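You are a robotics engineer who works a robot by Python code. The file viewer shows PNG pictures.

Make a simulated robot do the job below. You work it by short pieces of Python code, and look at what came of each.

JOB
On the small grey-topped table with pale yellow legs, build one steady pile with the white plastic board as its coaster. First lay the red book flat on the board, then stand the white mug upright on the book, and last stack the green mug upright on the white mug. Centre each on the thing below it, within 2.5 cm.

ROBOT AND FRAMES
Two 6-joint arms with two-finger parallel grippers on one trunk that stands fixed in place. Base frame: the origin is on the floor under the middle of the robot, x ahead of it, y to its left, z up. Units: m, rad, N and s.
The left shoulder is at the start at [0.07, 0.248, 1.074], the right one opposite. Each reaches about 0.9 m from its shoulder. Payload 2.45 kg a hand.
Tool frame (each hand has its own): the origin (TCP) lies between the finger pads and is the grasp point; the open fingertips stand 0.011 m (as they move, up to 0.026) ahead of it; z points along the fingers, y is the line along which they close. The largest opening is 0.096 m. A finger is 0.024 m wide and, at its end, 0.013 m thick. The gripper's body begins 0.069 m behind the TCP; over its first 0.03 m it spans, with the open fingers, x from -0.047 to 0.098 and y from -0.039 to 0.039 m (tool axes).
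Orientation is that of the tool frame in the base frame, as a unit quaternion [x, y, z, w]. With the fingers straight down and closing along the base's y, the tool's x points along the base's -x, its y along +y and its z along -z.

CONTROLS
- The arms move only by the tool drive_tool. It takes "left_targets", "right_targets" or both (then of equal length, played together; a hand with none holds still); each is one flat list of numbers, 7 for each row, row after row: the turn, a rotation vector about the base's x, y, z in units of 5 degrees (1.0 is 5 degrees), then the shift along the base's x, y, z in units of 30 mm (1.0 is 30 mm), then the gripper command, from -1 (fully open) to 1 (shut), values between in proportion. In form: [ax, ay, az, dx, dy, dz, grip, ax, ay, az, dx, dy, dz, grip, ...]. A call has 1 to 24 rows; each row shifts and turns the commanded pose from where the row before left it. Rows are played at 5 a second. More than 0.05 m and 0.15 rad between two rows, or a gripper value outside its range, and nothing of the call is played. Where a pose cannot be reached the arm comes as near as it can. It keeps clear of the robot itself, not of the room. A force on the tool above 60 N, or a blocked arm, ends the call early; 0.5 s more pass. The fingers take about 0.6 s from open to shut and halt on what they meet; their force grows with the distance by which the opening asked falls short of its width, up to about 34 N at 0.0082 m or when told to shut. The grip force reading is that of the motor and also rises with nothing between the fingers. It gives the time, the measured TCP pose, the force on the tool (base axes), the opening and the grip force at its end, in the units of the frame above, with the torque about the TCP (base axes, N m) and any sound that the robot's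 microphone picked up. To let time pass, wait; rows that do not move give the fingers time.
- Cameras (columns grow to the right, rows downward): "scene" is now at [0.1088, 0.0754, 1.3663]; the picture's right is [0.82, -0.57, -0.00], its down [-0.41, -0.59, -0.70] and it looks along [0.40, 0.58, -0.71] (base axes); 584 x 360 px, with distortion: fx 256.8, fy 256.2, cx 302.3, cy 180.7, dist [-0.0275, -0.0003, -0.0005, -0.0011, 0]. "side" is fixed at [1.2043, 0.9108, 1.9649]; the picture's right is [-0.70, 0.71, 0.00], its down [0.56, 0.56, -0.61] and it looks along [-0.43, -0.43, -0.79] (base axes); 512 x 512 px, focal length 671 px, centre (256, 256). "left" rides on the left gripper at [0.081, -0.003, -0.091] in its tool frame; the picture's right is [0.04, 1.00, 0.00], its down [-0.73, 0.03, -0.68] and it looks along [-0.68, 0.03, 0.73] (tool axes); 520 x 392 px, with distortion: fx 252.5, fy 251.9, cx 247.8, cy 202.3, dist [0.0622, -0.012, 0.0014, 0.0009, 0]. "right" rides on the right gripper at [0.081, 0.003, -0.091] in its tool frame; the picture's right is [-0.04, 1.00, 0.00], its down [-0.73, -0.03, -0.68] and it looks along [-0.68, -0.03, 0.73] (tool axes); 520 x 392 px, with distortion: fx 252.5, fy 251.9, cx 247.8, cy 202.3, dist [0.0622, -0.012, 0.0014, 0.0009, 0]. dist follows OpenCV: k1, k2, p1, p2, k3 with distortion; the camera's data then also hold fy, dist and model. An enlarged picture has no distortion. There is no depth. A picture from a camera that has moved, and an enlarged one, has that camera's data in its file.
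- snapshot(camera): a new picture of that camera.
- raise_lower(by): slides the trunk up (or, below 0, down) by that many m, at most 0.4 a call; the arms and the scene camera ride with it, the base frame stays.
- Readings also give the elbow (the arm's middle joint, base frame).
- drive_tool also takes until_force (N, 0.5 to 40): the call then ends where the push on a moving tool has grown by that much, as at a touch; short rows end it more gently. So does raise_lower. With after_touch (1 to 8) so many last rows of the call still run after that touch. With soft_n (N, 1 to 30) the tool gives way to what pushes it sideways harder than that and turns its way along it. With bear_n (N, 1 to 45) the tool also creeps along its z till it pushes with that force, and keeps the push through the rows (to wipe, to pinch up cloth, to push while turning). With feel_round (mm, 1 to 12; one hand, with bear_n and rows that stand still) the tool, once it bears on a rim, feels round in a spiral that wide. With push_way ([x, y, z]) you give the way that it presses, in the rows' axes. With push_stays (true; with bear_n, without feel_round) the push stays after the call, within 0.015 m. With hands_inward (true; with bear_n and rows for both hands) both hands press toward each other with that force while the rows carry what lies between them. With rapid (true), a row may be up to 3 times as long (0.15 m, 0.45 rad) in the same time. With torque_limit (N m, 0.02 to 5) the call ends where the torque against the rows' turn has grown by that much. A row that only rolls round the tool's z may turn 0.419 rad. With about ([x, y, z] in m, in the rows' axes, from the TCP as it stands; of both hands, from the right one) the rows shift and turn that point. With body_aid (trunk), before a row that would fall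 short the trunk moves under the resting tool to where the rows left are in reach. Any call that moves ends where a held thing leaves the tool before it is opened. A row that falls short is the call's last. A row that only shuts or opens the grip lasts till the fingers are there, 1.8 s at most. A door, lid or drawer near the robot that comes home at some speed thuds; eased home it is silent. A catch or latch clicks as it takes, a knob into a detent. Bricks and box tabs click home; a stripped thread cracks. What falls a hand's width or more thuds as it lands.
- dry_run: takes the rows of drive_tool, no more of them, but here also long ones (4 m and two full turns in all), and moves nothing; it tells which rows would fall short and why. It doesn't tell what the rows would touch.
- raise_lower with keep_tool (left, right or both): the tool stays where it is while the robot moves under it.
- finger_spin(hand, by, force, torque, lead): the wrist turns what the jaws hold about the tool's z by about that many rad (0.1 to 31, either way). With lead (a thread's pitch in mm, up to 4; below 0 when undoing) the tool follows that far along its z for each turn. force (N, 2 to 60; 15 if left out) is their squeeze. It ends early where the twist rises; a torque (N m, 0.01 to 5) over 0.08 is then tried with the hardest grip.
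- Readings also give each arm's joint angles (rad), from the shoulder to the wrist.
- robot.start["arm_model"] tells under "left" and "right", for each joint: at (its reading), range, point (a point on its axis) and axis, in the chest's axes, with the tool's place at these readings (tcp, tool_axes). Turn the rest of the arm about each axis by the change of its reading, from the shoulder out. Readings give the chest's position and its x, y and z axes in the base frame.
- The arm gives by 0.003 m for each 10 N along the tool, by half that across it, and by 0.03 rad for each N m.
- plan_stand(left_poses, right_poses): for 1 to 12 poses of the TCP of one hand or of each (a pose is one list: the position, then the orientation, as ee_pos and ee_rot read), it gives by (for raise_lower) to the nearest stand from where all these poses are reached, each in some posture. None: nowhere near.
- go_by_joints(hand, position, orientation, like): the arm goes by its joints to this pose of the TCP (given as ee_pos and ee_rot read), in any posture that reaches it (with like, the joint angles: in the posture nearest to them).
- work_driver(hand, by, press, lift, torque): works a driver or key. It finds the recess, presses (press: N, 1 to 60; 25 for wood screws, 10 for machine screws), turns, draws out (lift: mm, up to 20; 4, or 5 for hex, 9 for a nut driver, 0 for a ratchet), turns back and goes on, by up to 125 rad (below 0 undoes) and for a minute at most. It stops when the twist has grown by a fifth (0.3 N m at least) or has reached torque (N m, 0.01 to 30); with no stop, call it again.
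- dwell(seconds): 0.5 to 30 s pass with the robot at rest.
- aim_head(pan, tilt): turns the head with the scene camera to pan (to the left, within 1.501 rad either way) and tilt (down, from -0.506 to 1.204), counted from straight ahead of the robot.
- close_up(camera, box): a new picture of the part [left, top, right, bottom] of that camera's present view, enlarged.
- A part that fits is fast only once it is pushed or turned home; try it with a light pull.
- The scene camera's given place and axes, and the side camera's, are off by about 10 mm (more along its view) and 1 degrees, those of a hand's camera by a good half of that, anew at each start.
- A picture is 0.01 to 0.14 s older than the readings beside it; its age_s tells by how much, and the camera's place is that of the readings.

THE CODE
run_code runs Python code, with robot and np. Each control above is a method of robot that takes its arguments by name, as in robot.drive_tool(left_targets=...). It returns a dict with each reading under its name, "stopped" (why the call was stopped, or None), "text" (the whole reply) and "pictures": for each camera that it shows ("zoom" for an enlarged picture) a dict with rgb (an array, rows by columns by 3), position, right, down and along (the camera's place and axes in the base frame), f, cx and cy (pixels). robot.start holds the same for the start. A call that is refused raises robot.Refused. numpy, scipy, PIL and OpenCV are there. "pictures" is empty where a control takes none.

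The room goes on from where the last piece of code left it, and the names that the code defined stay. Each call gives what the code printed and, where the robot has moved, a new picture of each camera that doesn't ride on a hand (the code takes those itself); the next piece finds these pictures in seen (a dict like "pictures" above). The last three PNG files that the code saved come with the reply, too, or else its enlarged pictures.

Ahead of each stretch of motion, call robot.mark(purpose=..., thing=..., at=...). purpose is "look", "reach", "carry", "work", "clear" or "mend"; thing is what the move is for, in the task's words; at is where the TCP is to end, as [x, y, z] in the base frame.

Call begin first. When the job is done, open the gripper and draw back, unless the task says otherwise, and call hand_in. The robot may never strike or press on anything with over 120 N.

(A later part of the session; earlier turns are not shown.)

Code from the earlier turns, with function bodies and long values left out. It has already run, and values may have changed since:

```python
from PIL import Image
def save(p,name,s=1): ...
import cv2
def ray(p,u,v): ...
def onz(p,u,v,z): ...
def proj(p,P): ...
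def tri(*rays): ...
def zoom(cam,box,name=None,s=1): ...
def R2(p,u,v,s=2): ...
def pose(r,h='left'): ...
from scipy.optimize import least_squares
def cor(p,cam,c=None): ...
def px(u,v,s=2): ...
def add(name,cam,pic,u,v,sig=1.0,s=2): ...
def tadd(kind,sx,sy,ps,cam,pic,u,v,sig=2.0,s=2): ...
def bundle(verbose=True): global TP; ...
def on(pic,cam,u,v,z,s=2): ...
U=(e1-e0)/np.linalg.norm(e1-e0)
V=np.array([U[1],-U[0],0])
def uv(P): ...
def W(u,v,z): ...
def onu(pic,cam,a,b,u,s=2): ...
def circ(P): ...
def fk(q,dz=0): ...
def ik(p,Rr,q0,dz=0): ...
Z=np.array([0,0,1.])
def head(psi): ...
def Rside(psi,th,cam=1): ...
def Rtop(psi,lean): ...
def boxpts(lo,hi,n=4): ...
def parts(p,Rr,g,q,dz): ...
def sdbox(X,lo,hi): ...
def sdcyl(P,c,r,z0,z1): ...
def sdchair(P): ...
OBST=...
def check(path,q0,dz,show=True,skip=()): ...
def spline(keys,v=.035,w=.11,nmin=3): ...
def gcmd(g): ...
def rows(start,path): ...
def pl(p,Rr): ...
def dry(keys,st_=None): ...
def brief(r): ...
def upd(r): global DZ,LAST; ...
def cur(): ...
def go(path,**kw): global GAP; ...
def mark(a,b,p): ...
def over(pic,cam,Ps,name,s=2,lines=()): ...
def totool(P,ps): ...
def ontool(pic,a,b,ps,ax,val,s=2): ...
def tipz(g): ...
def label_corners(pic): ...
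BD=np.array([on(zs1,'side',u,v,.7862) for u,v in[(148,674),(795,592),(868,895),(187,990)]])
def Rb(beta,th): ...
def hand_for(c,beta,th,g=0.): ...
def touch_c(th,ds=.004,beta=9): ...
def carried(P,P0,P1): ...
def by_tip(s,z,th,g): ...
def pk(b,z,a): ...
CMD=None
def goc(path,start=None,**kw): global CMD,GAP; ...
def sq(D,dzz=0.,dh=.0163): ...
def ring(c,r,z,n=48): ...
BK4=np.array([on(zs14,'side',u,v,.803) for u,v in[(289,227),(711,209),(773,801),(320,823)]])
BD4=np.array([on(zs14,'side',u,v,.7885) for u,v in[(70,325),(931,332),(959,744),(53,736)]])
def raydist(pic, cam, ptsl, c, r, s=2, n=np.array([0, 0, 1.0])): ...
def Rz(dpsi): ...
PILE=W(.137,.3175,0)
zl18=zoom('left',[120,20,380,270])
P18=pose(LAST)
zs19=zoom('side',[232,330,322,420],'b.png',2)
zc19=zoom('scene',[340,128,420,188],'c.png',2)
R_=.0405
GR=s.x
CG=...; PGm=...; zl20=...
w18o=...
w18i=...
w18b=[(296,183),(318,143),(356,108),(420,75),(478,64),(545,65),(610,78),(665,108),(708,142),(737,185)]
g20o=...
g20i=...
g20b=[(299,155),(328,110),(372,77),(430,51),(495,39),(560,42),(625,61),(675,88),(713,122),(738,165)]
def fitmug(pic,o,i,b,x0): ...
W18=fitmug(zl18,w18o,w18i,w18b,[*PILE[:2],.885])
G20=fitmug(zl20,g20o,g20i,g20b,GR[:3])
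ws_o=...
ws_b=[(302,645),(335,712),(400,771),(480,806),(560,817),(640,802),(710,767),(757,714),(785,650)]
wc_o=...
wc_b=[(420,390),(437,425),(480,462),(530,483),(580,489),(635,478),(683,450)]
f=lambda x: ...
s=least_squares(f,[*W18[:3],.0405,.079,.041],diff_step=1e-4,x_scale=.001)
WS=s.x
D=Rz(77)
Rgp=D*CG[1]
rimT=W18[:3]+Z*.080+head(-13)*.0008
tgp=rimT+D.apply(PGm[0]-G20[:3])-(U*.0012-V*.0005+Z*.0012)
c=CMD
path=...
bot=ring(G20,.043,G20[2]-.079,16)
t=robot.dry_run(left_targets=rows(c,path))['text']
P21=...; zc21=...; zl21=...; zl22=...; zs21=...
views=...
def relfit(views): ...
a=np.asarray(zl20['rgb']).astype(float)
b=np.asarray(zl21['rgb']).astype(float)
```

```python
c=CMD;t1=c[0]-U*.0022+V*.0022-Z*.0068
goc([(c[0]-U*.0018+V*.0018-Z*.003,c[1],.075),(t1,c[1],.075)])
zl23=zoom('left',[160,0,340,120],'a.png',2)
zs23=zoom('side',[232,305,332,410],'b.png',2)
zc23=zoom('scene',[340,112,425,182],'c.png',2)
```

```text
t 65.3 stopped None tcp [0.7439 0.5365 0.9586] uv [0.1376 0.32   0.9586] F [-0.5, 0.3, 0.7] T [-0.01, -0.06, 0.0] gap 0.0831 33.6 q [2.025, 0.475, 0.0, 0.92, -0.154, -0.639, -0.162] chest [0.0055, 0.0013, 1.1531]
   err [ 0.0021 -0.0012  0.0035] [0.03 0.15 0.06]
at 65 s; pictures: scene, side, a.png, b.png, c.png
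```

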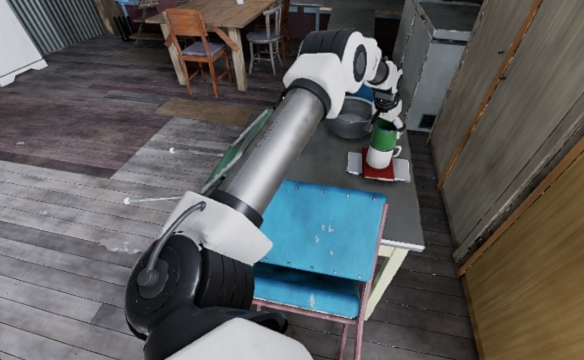

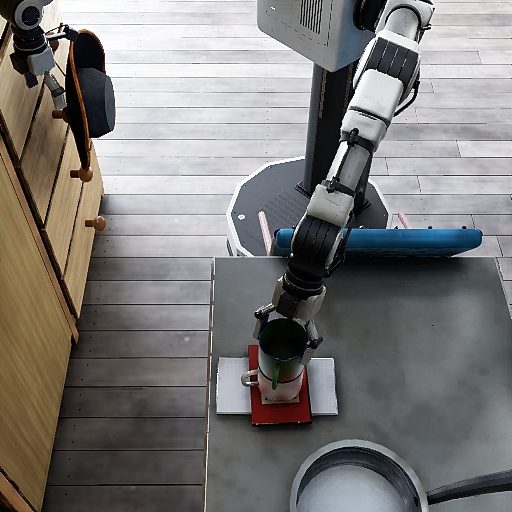

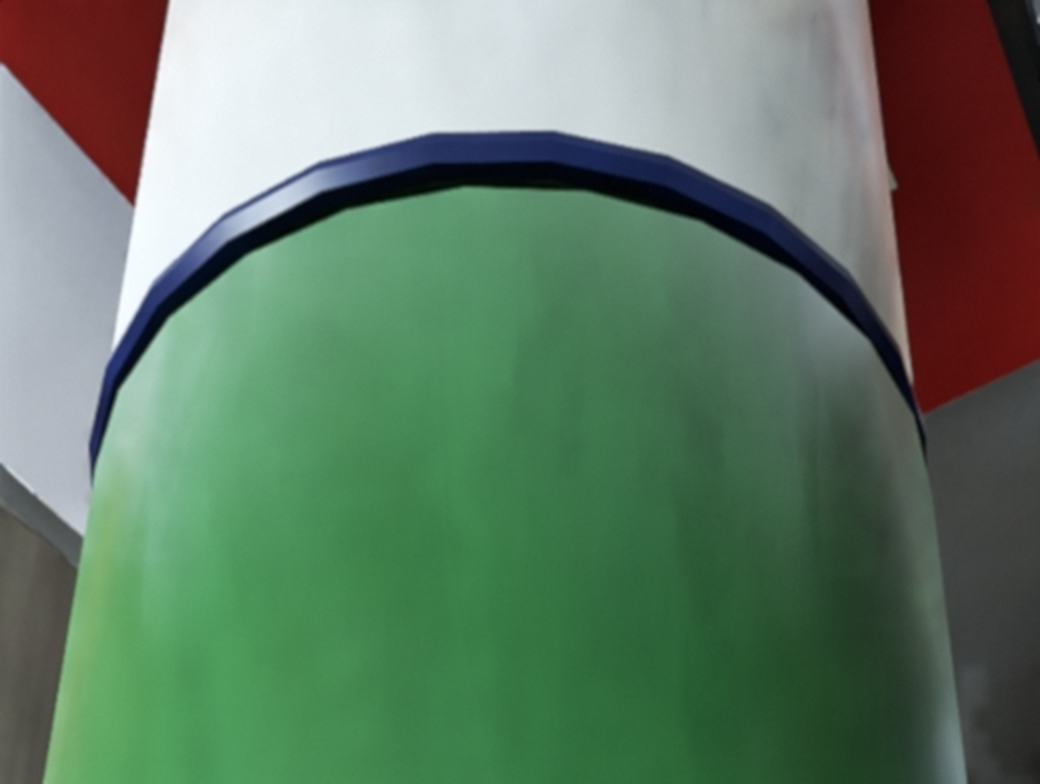

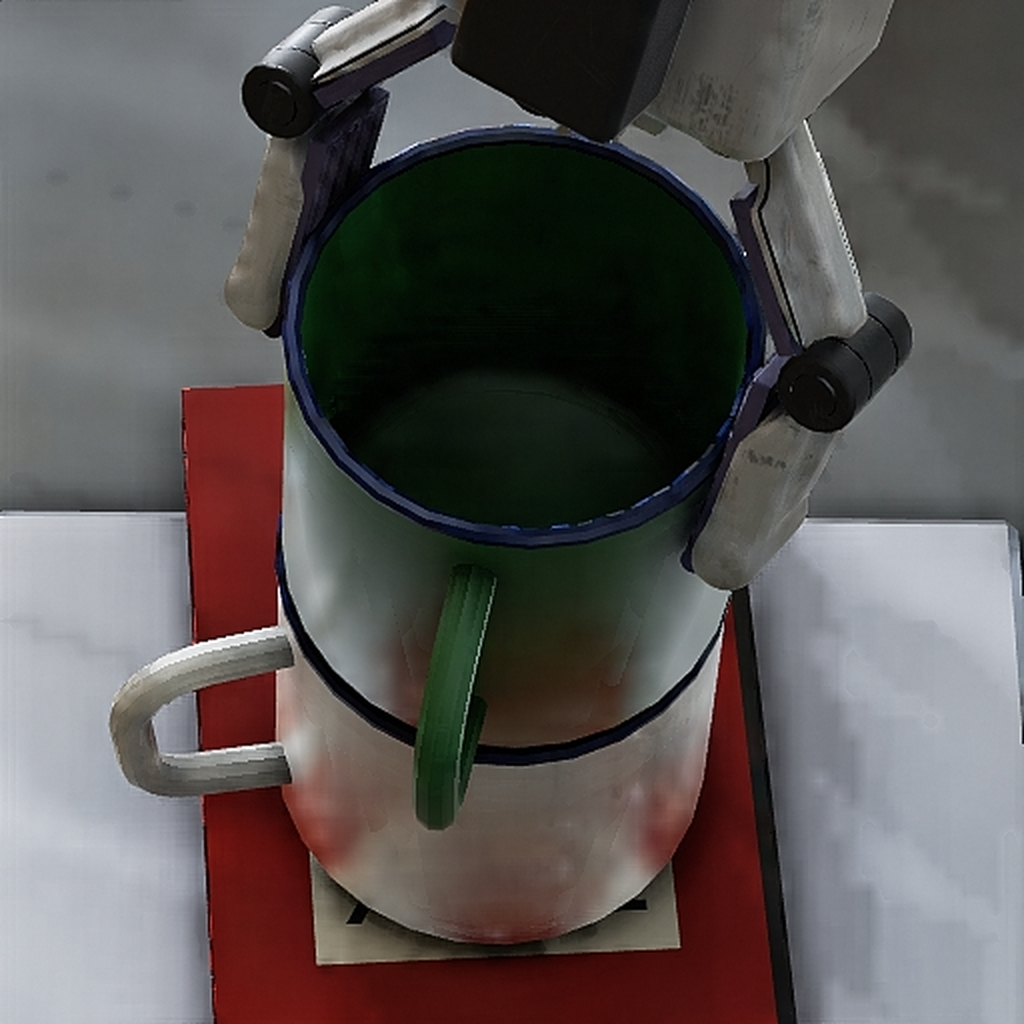

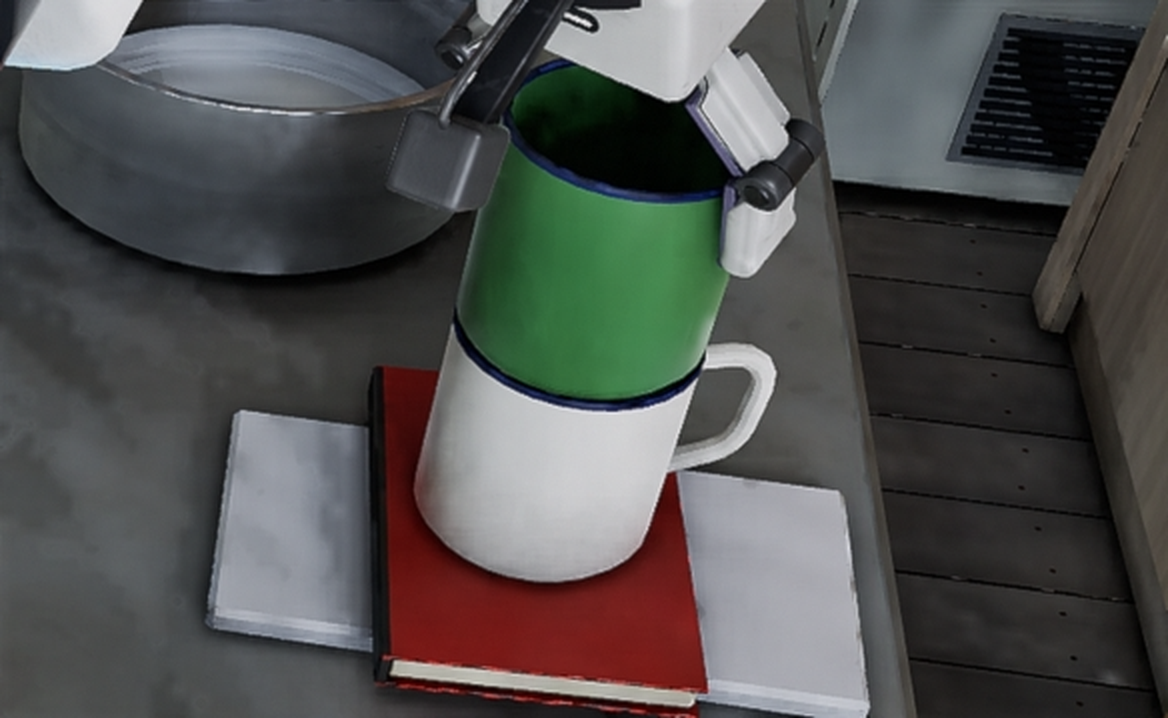

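```python
c=CMD;t2=c[0]-Z*.0038
goc([(c[0]-Z*.0022,c[1],.075),(t2,c[1],.075)])
zl24=zoom('left',[160,0,340,120],'a.png',2)
zs24=zoom('side',[232,305,332,410],'b.png',2)
zc24=zoom('scene',[340,112,425,182],'c.png',2)
```

```text
t 66.0 stopped None tcp [0.7435 0.5363 0.9584] uv [0.1378 0.3196 0.9584] F [0.4, 1.0, 7.4] T [-0.03, 0.03, 0.01] gap 0.0831 33.6 q [2.021, 0.475, 0.0, 0.918, -0.148, -0.634, -0.166] chest [0.0043, 0.0024, 1.1539]
   err [ 0.0023 -0.0017  0.0071] [0.13 0.04 0.2 ]
at 66 s; pictures: scene, side, a.png, b.png, c.png
```

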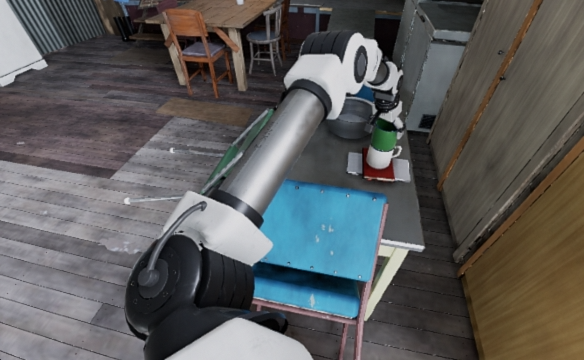

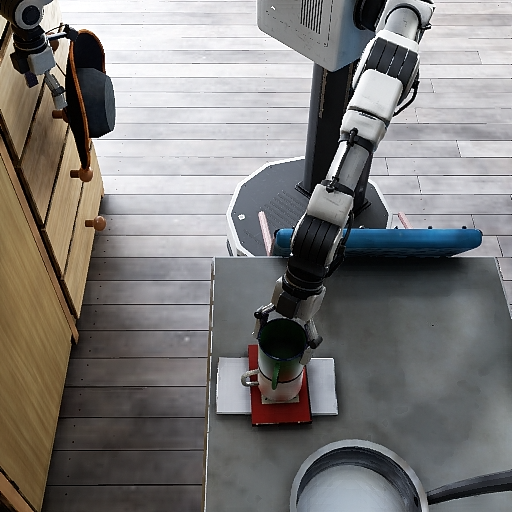

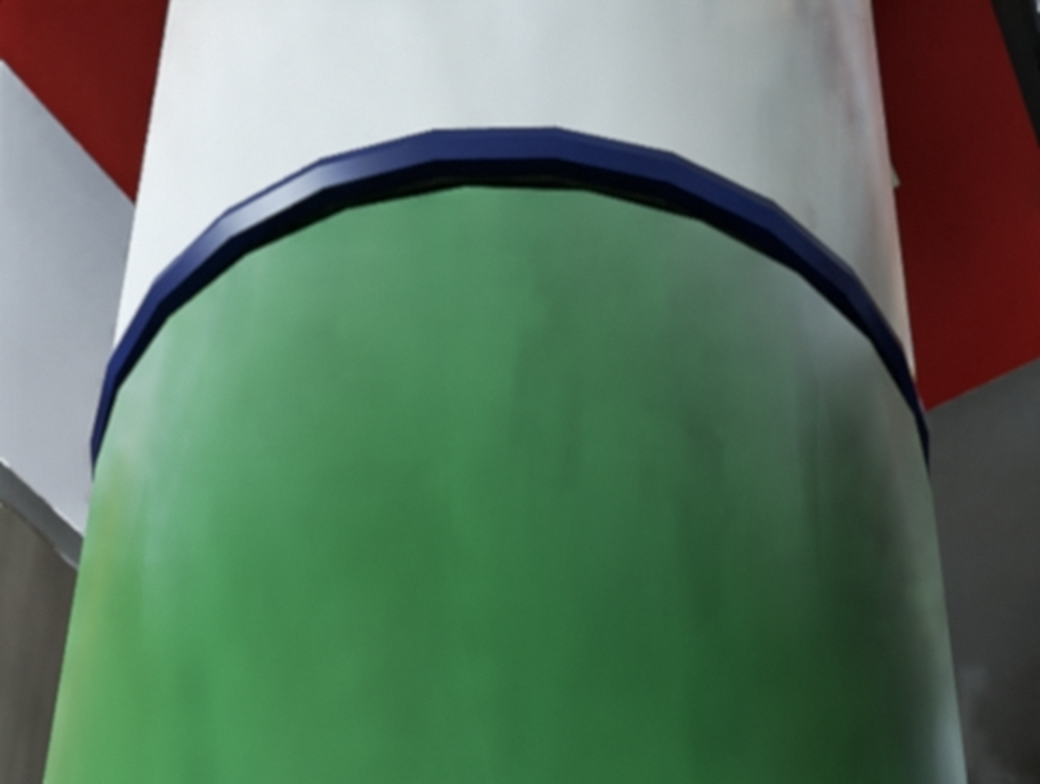

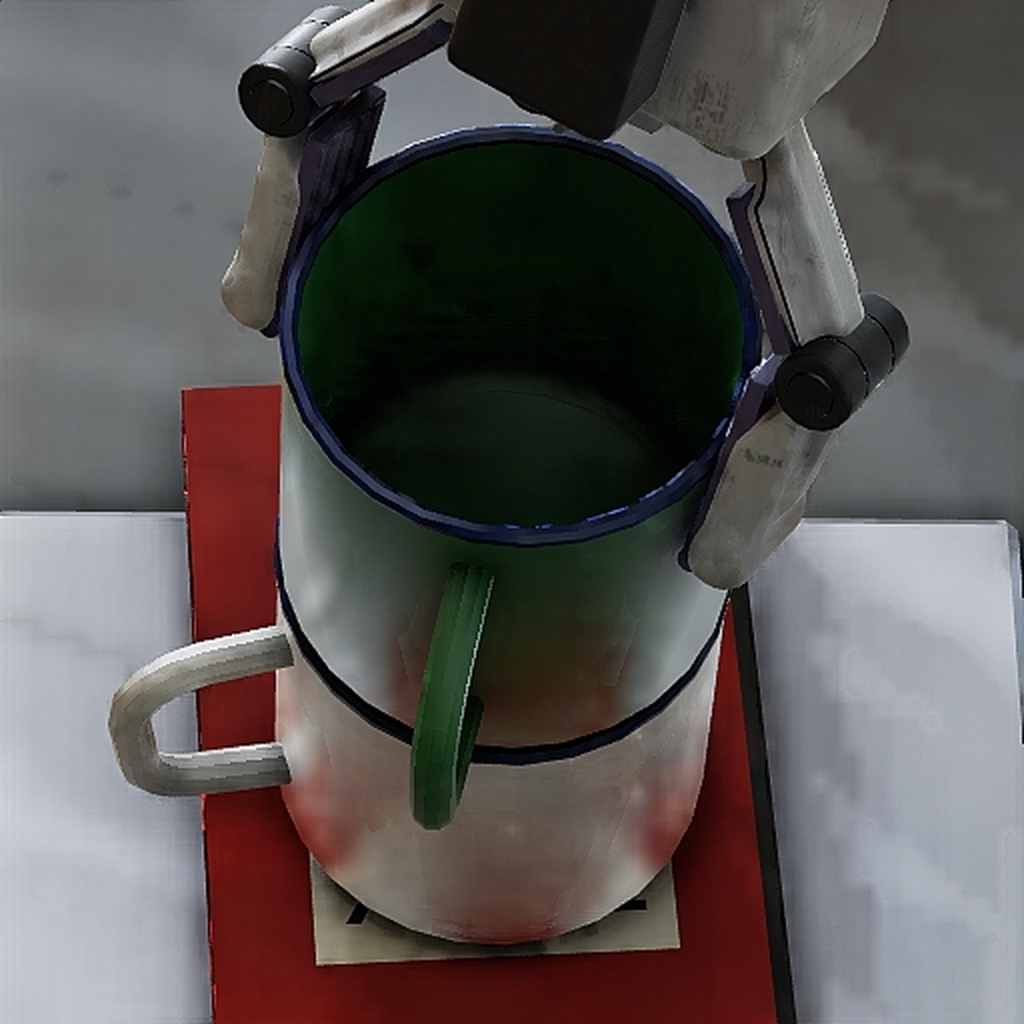

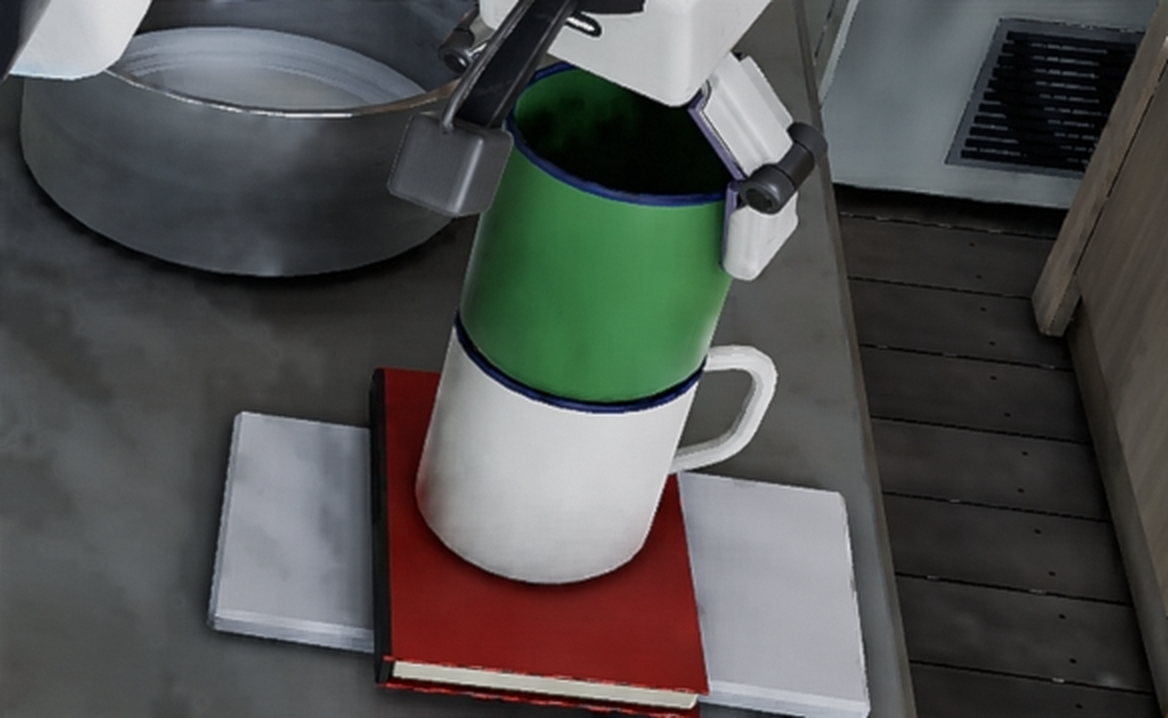

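```python
c=CMD;t3=c[0]+Z*.003
mark('clear','green mug',t3)
goc([(t3,c[1],.078),(t3,c[1],.082),(t3,c[1],.087),(t3,c[1],.096)])
zl25=zoom('left',[100,0,400,280],'a.png',2)
zs25=zoom('side',[232,305,332,410],'b.png',2)
zc25=zoom('scene',[340,112,425,182],'c.png',2)
```

```text
t 66.9 stopped None tcp [0.7454 0.5362 0.9555] uv [0.1364 0.3209 0.9555] F [1.0, 0.0, 0.0] T [0.01, 0.03, -0.03] gap 0.0961 0.1 q [2.019, 0.473, 0.0, 0.918, -0.15, -0.635, -0.166] chest [0.0051, 0.0012, 1.1535]
   err [ 0.0009 -0.0004  0.0012] [-0.1   0.27  0.03]
at 67 s; pictures: scene, side, a.png, b.png, c.png
```

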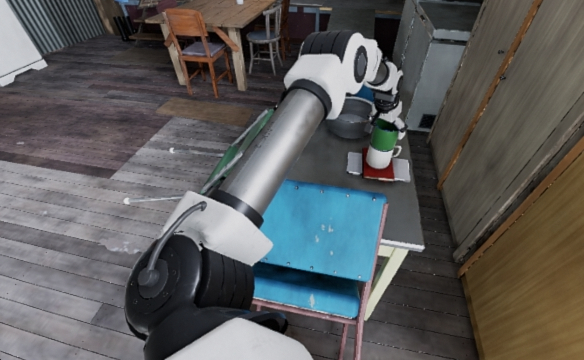

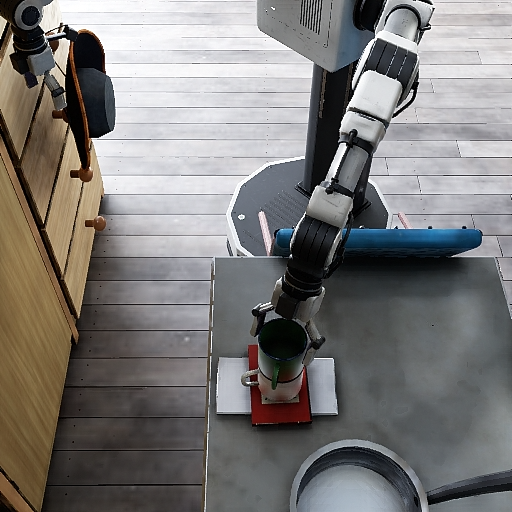

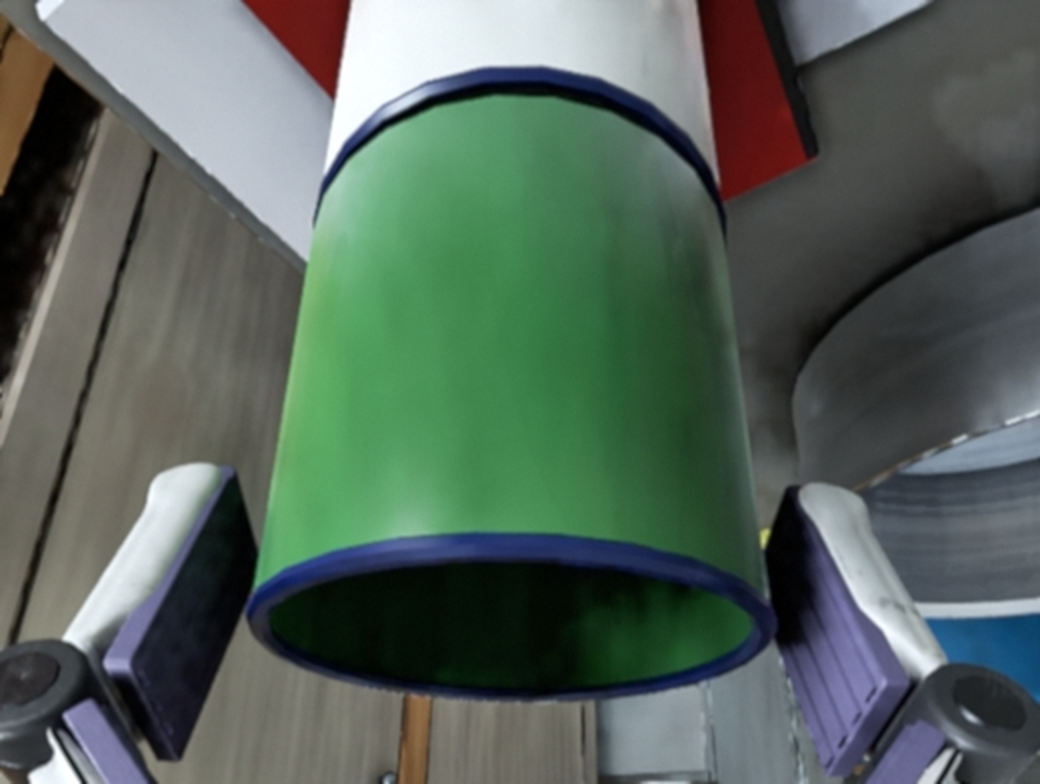

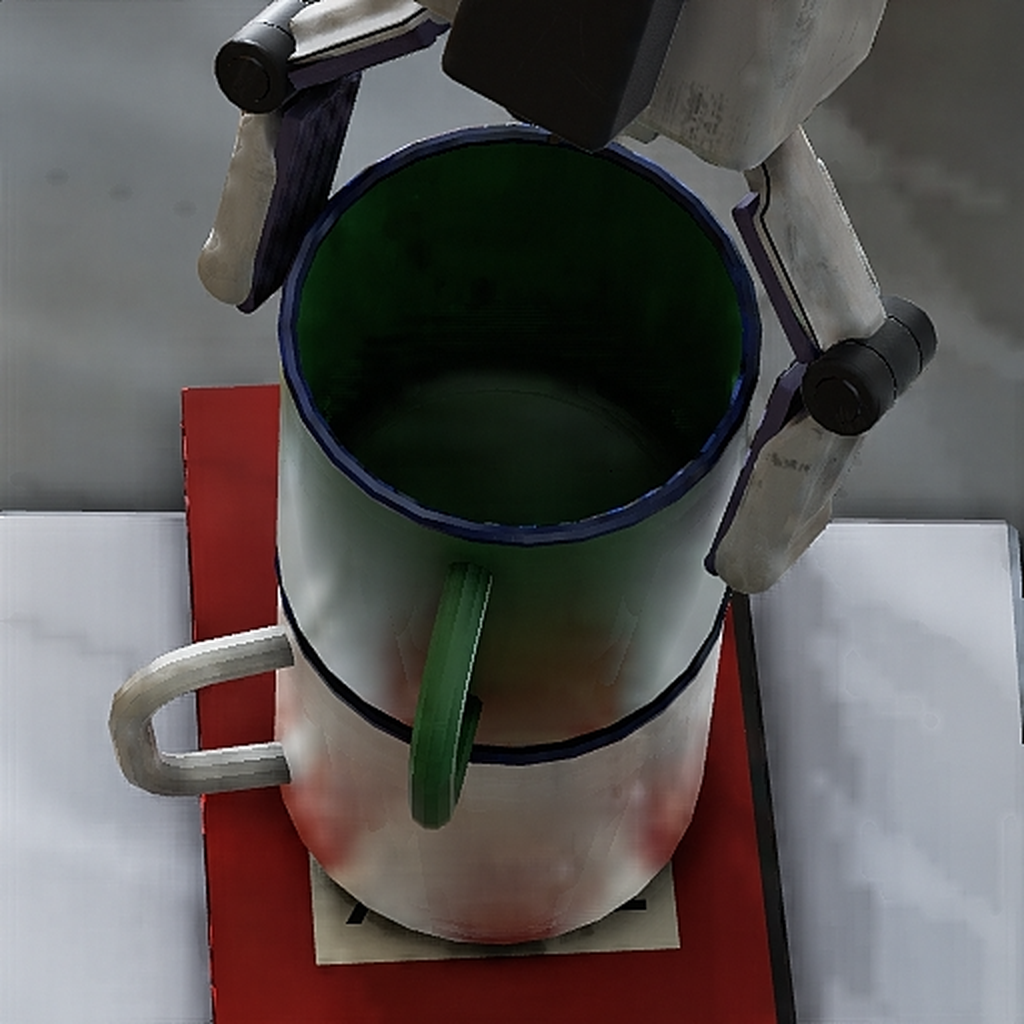

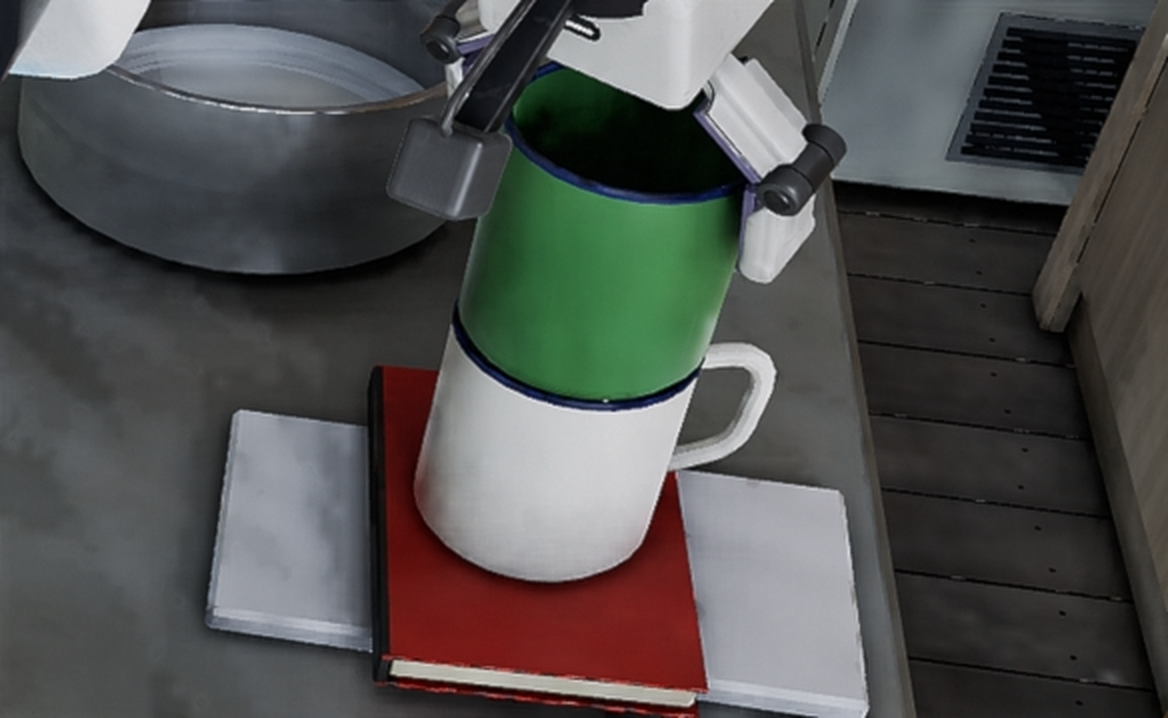

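```python
c=CMD;end=c[0]+Z*.11-head(-33)*.11
path=spline([c,(c[0]-c[1].apply([0,0,.045]),c[1],.096),(end,c[1],.096)],v=.025)
check(path,LAST['left_joint angles'],DZ)
t=robot.dry_run(left_targets=rows(c,path))['text'];print(t)
if 'every row' in t:
    mark('clear','green mug',end)
    goc(path)
    za=zoom('side',[205,295,355,445])
    upd(robot.dwell(seconds=2))
    zb_=zoom('side',[205,295,355,445],'a.png',2)
    print('change',np.abs(cv2.GaussianBlur(np.asarray(za['rgb']).astype(np.float32),(0,0),1)-cv2.GaussianBlur(np.asarray(zb_['rgb']).astype(np.float32),(0,0),1)).max())
    over(zb_,'side',[],'b.png',lines=[BK4,BD4,BD,ring(WS,WS[3],WS[2]),ring(WS,WS[3],WS[2]+.082)])
    zoom('scene',[340,112,425,187],'c.png',2)
```

```text
n 9 maxerr 0.0 at 7 qmin [ 2.    0.47  0.    0.89 -0.68 -0.65 -0.17] qmax [ 2.52  0.6   0.    1.48 -0.13 -0.6   0.22] maxstep [0.08 0.03 0.   0.1  0.1  0.02 0.08]
    [(('finger', 'white'), 0.06, 0), (('knuckle', 'white'), 0.096, 0), (('finger', 'pan'), 0.12, 0), (('cam', 'white'), 0.124, 0), (('body', 'white'), 0.125, 0), (('finger', 'book'), 0.142, 0)]
every row is in reach
t 69.0 stopped None tcp [0.637  0.5133 1.065 ] uv [0.1967 0.228  1.065 ] F [-0.9, -0.3, 0.3] T [0.01, 0.0, 0.01] gap 0.0961 0.1 q [2.552, 0.611, 0.0, 1.504, -0.71, -0.606, 0.251] chest [0.0046, 0.0014, 1.1541]
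   err [ 0.0013 -0.001   0.0007] [0.03 0.15 0.06]
t 71.0 stopped None tcp [0.6369 0.5135 1.0653] uv [0.1969 0.228  1.0653] F [0.2, -0.3, 0.5] T [0.02, -0.01, 0.04] gap 0.0961 0.0 q [2.552, 0.609, 0.0, 1.501, -0.705, -0.611, 0.246] chest [0.0048, 0.0014, 1.1541]
change 12.471245
at 71 s; pictures: scene, side, a.png, b.png, c.png
```

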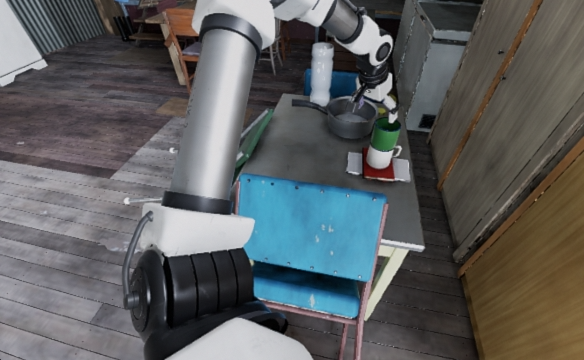

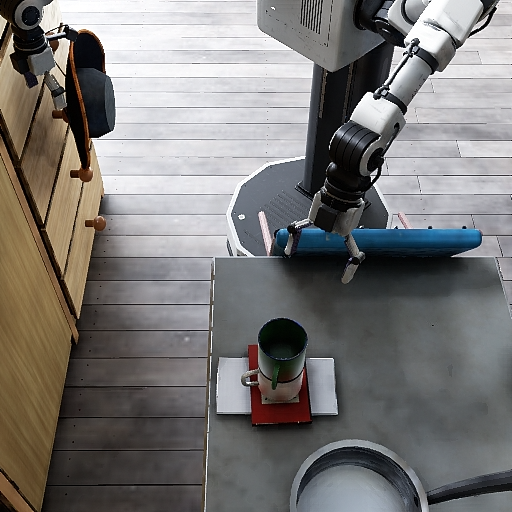

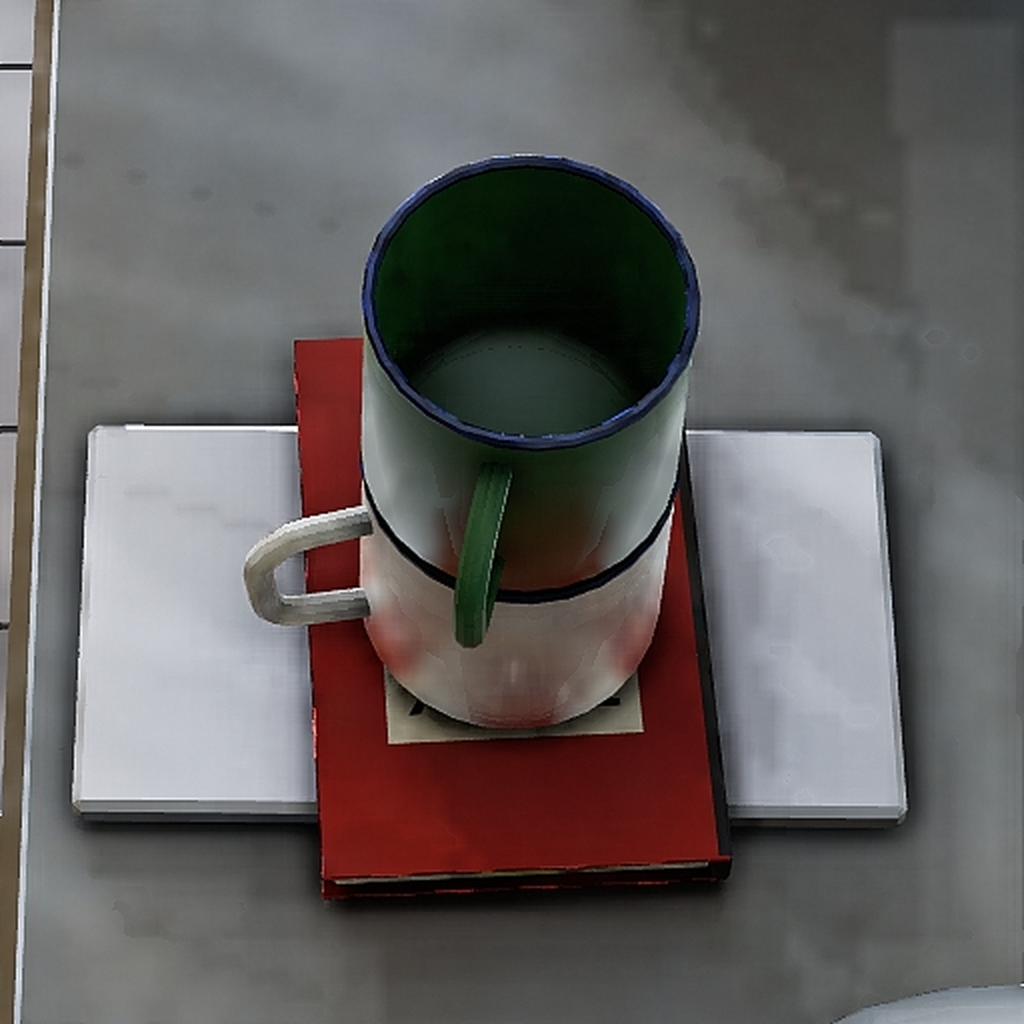

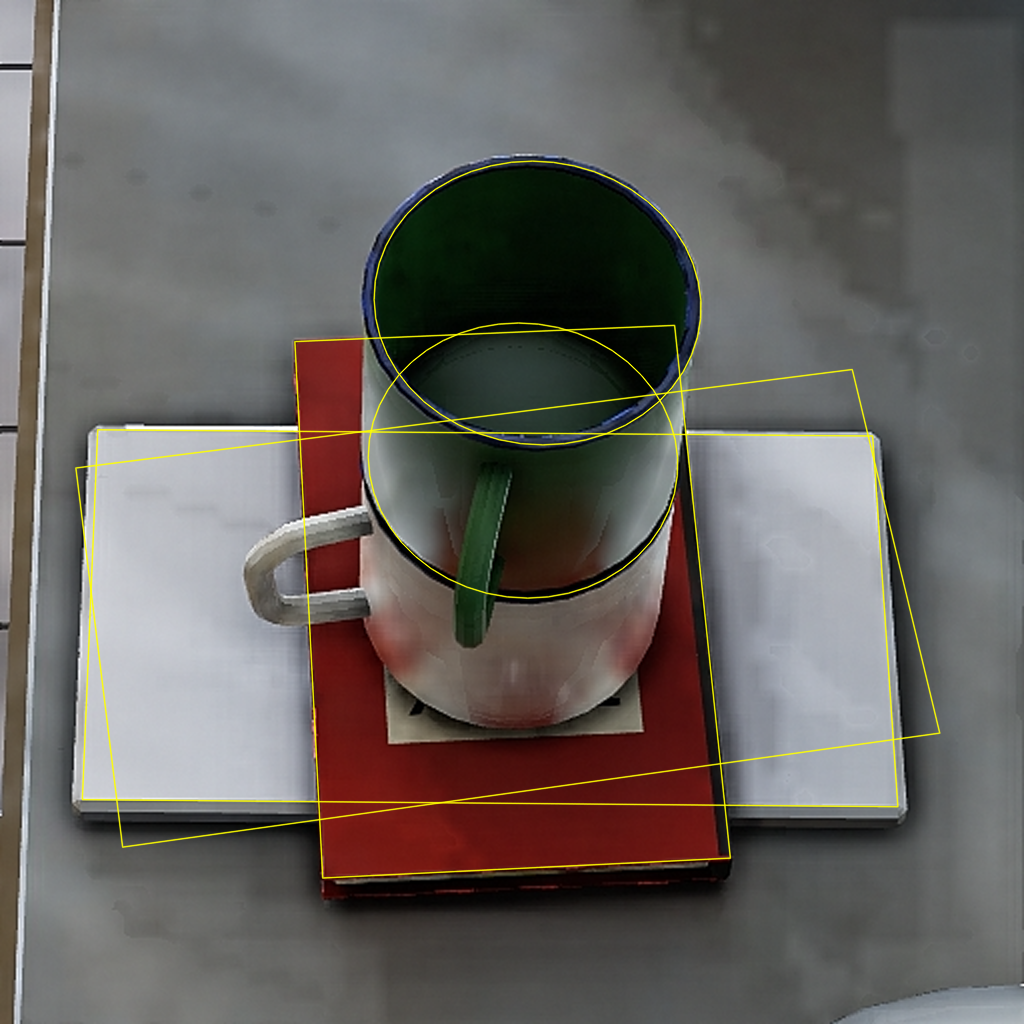

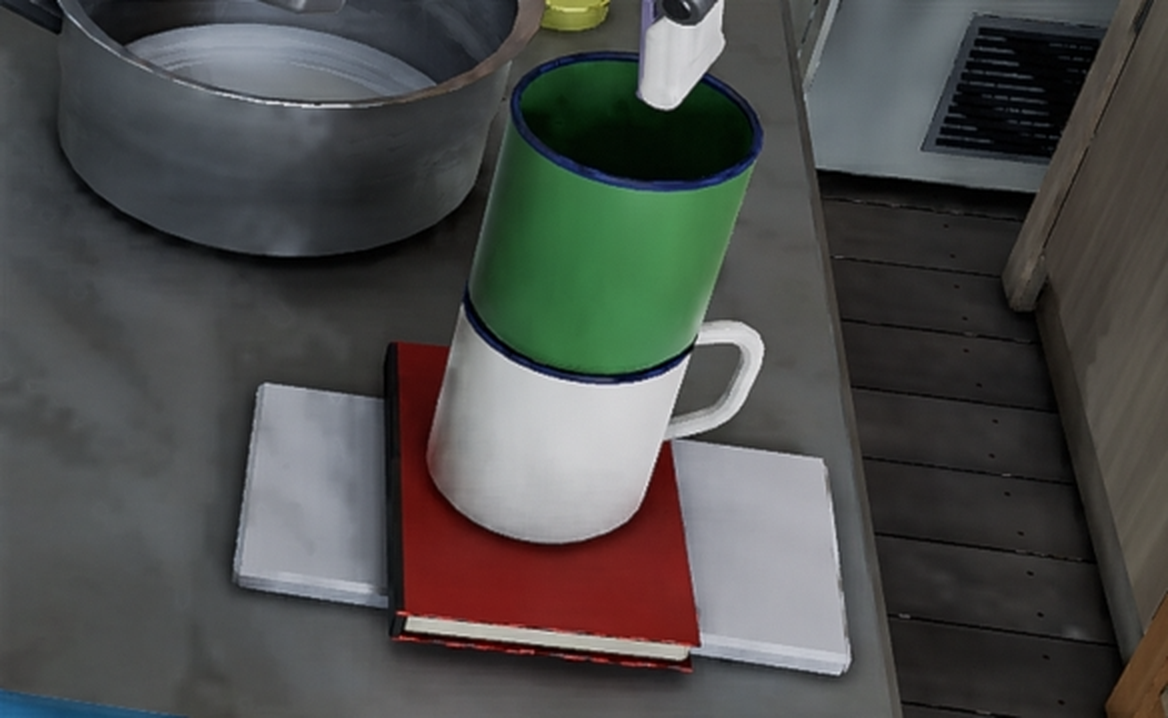

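Request:
hand_in()

```text
Handed in.
```

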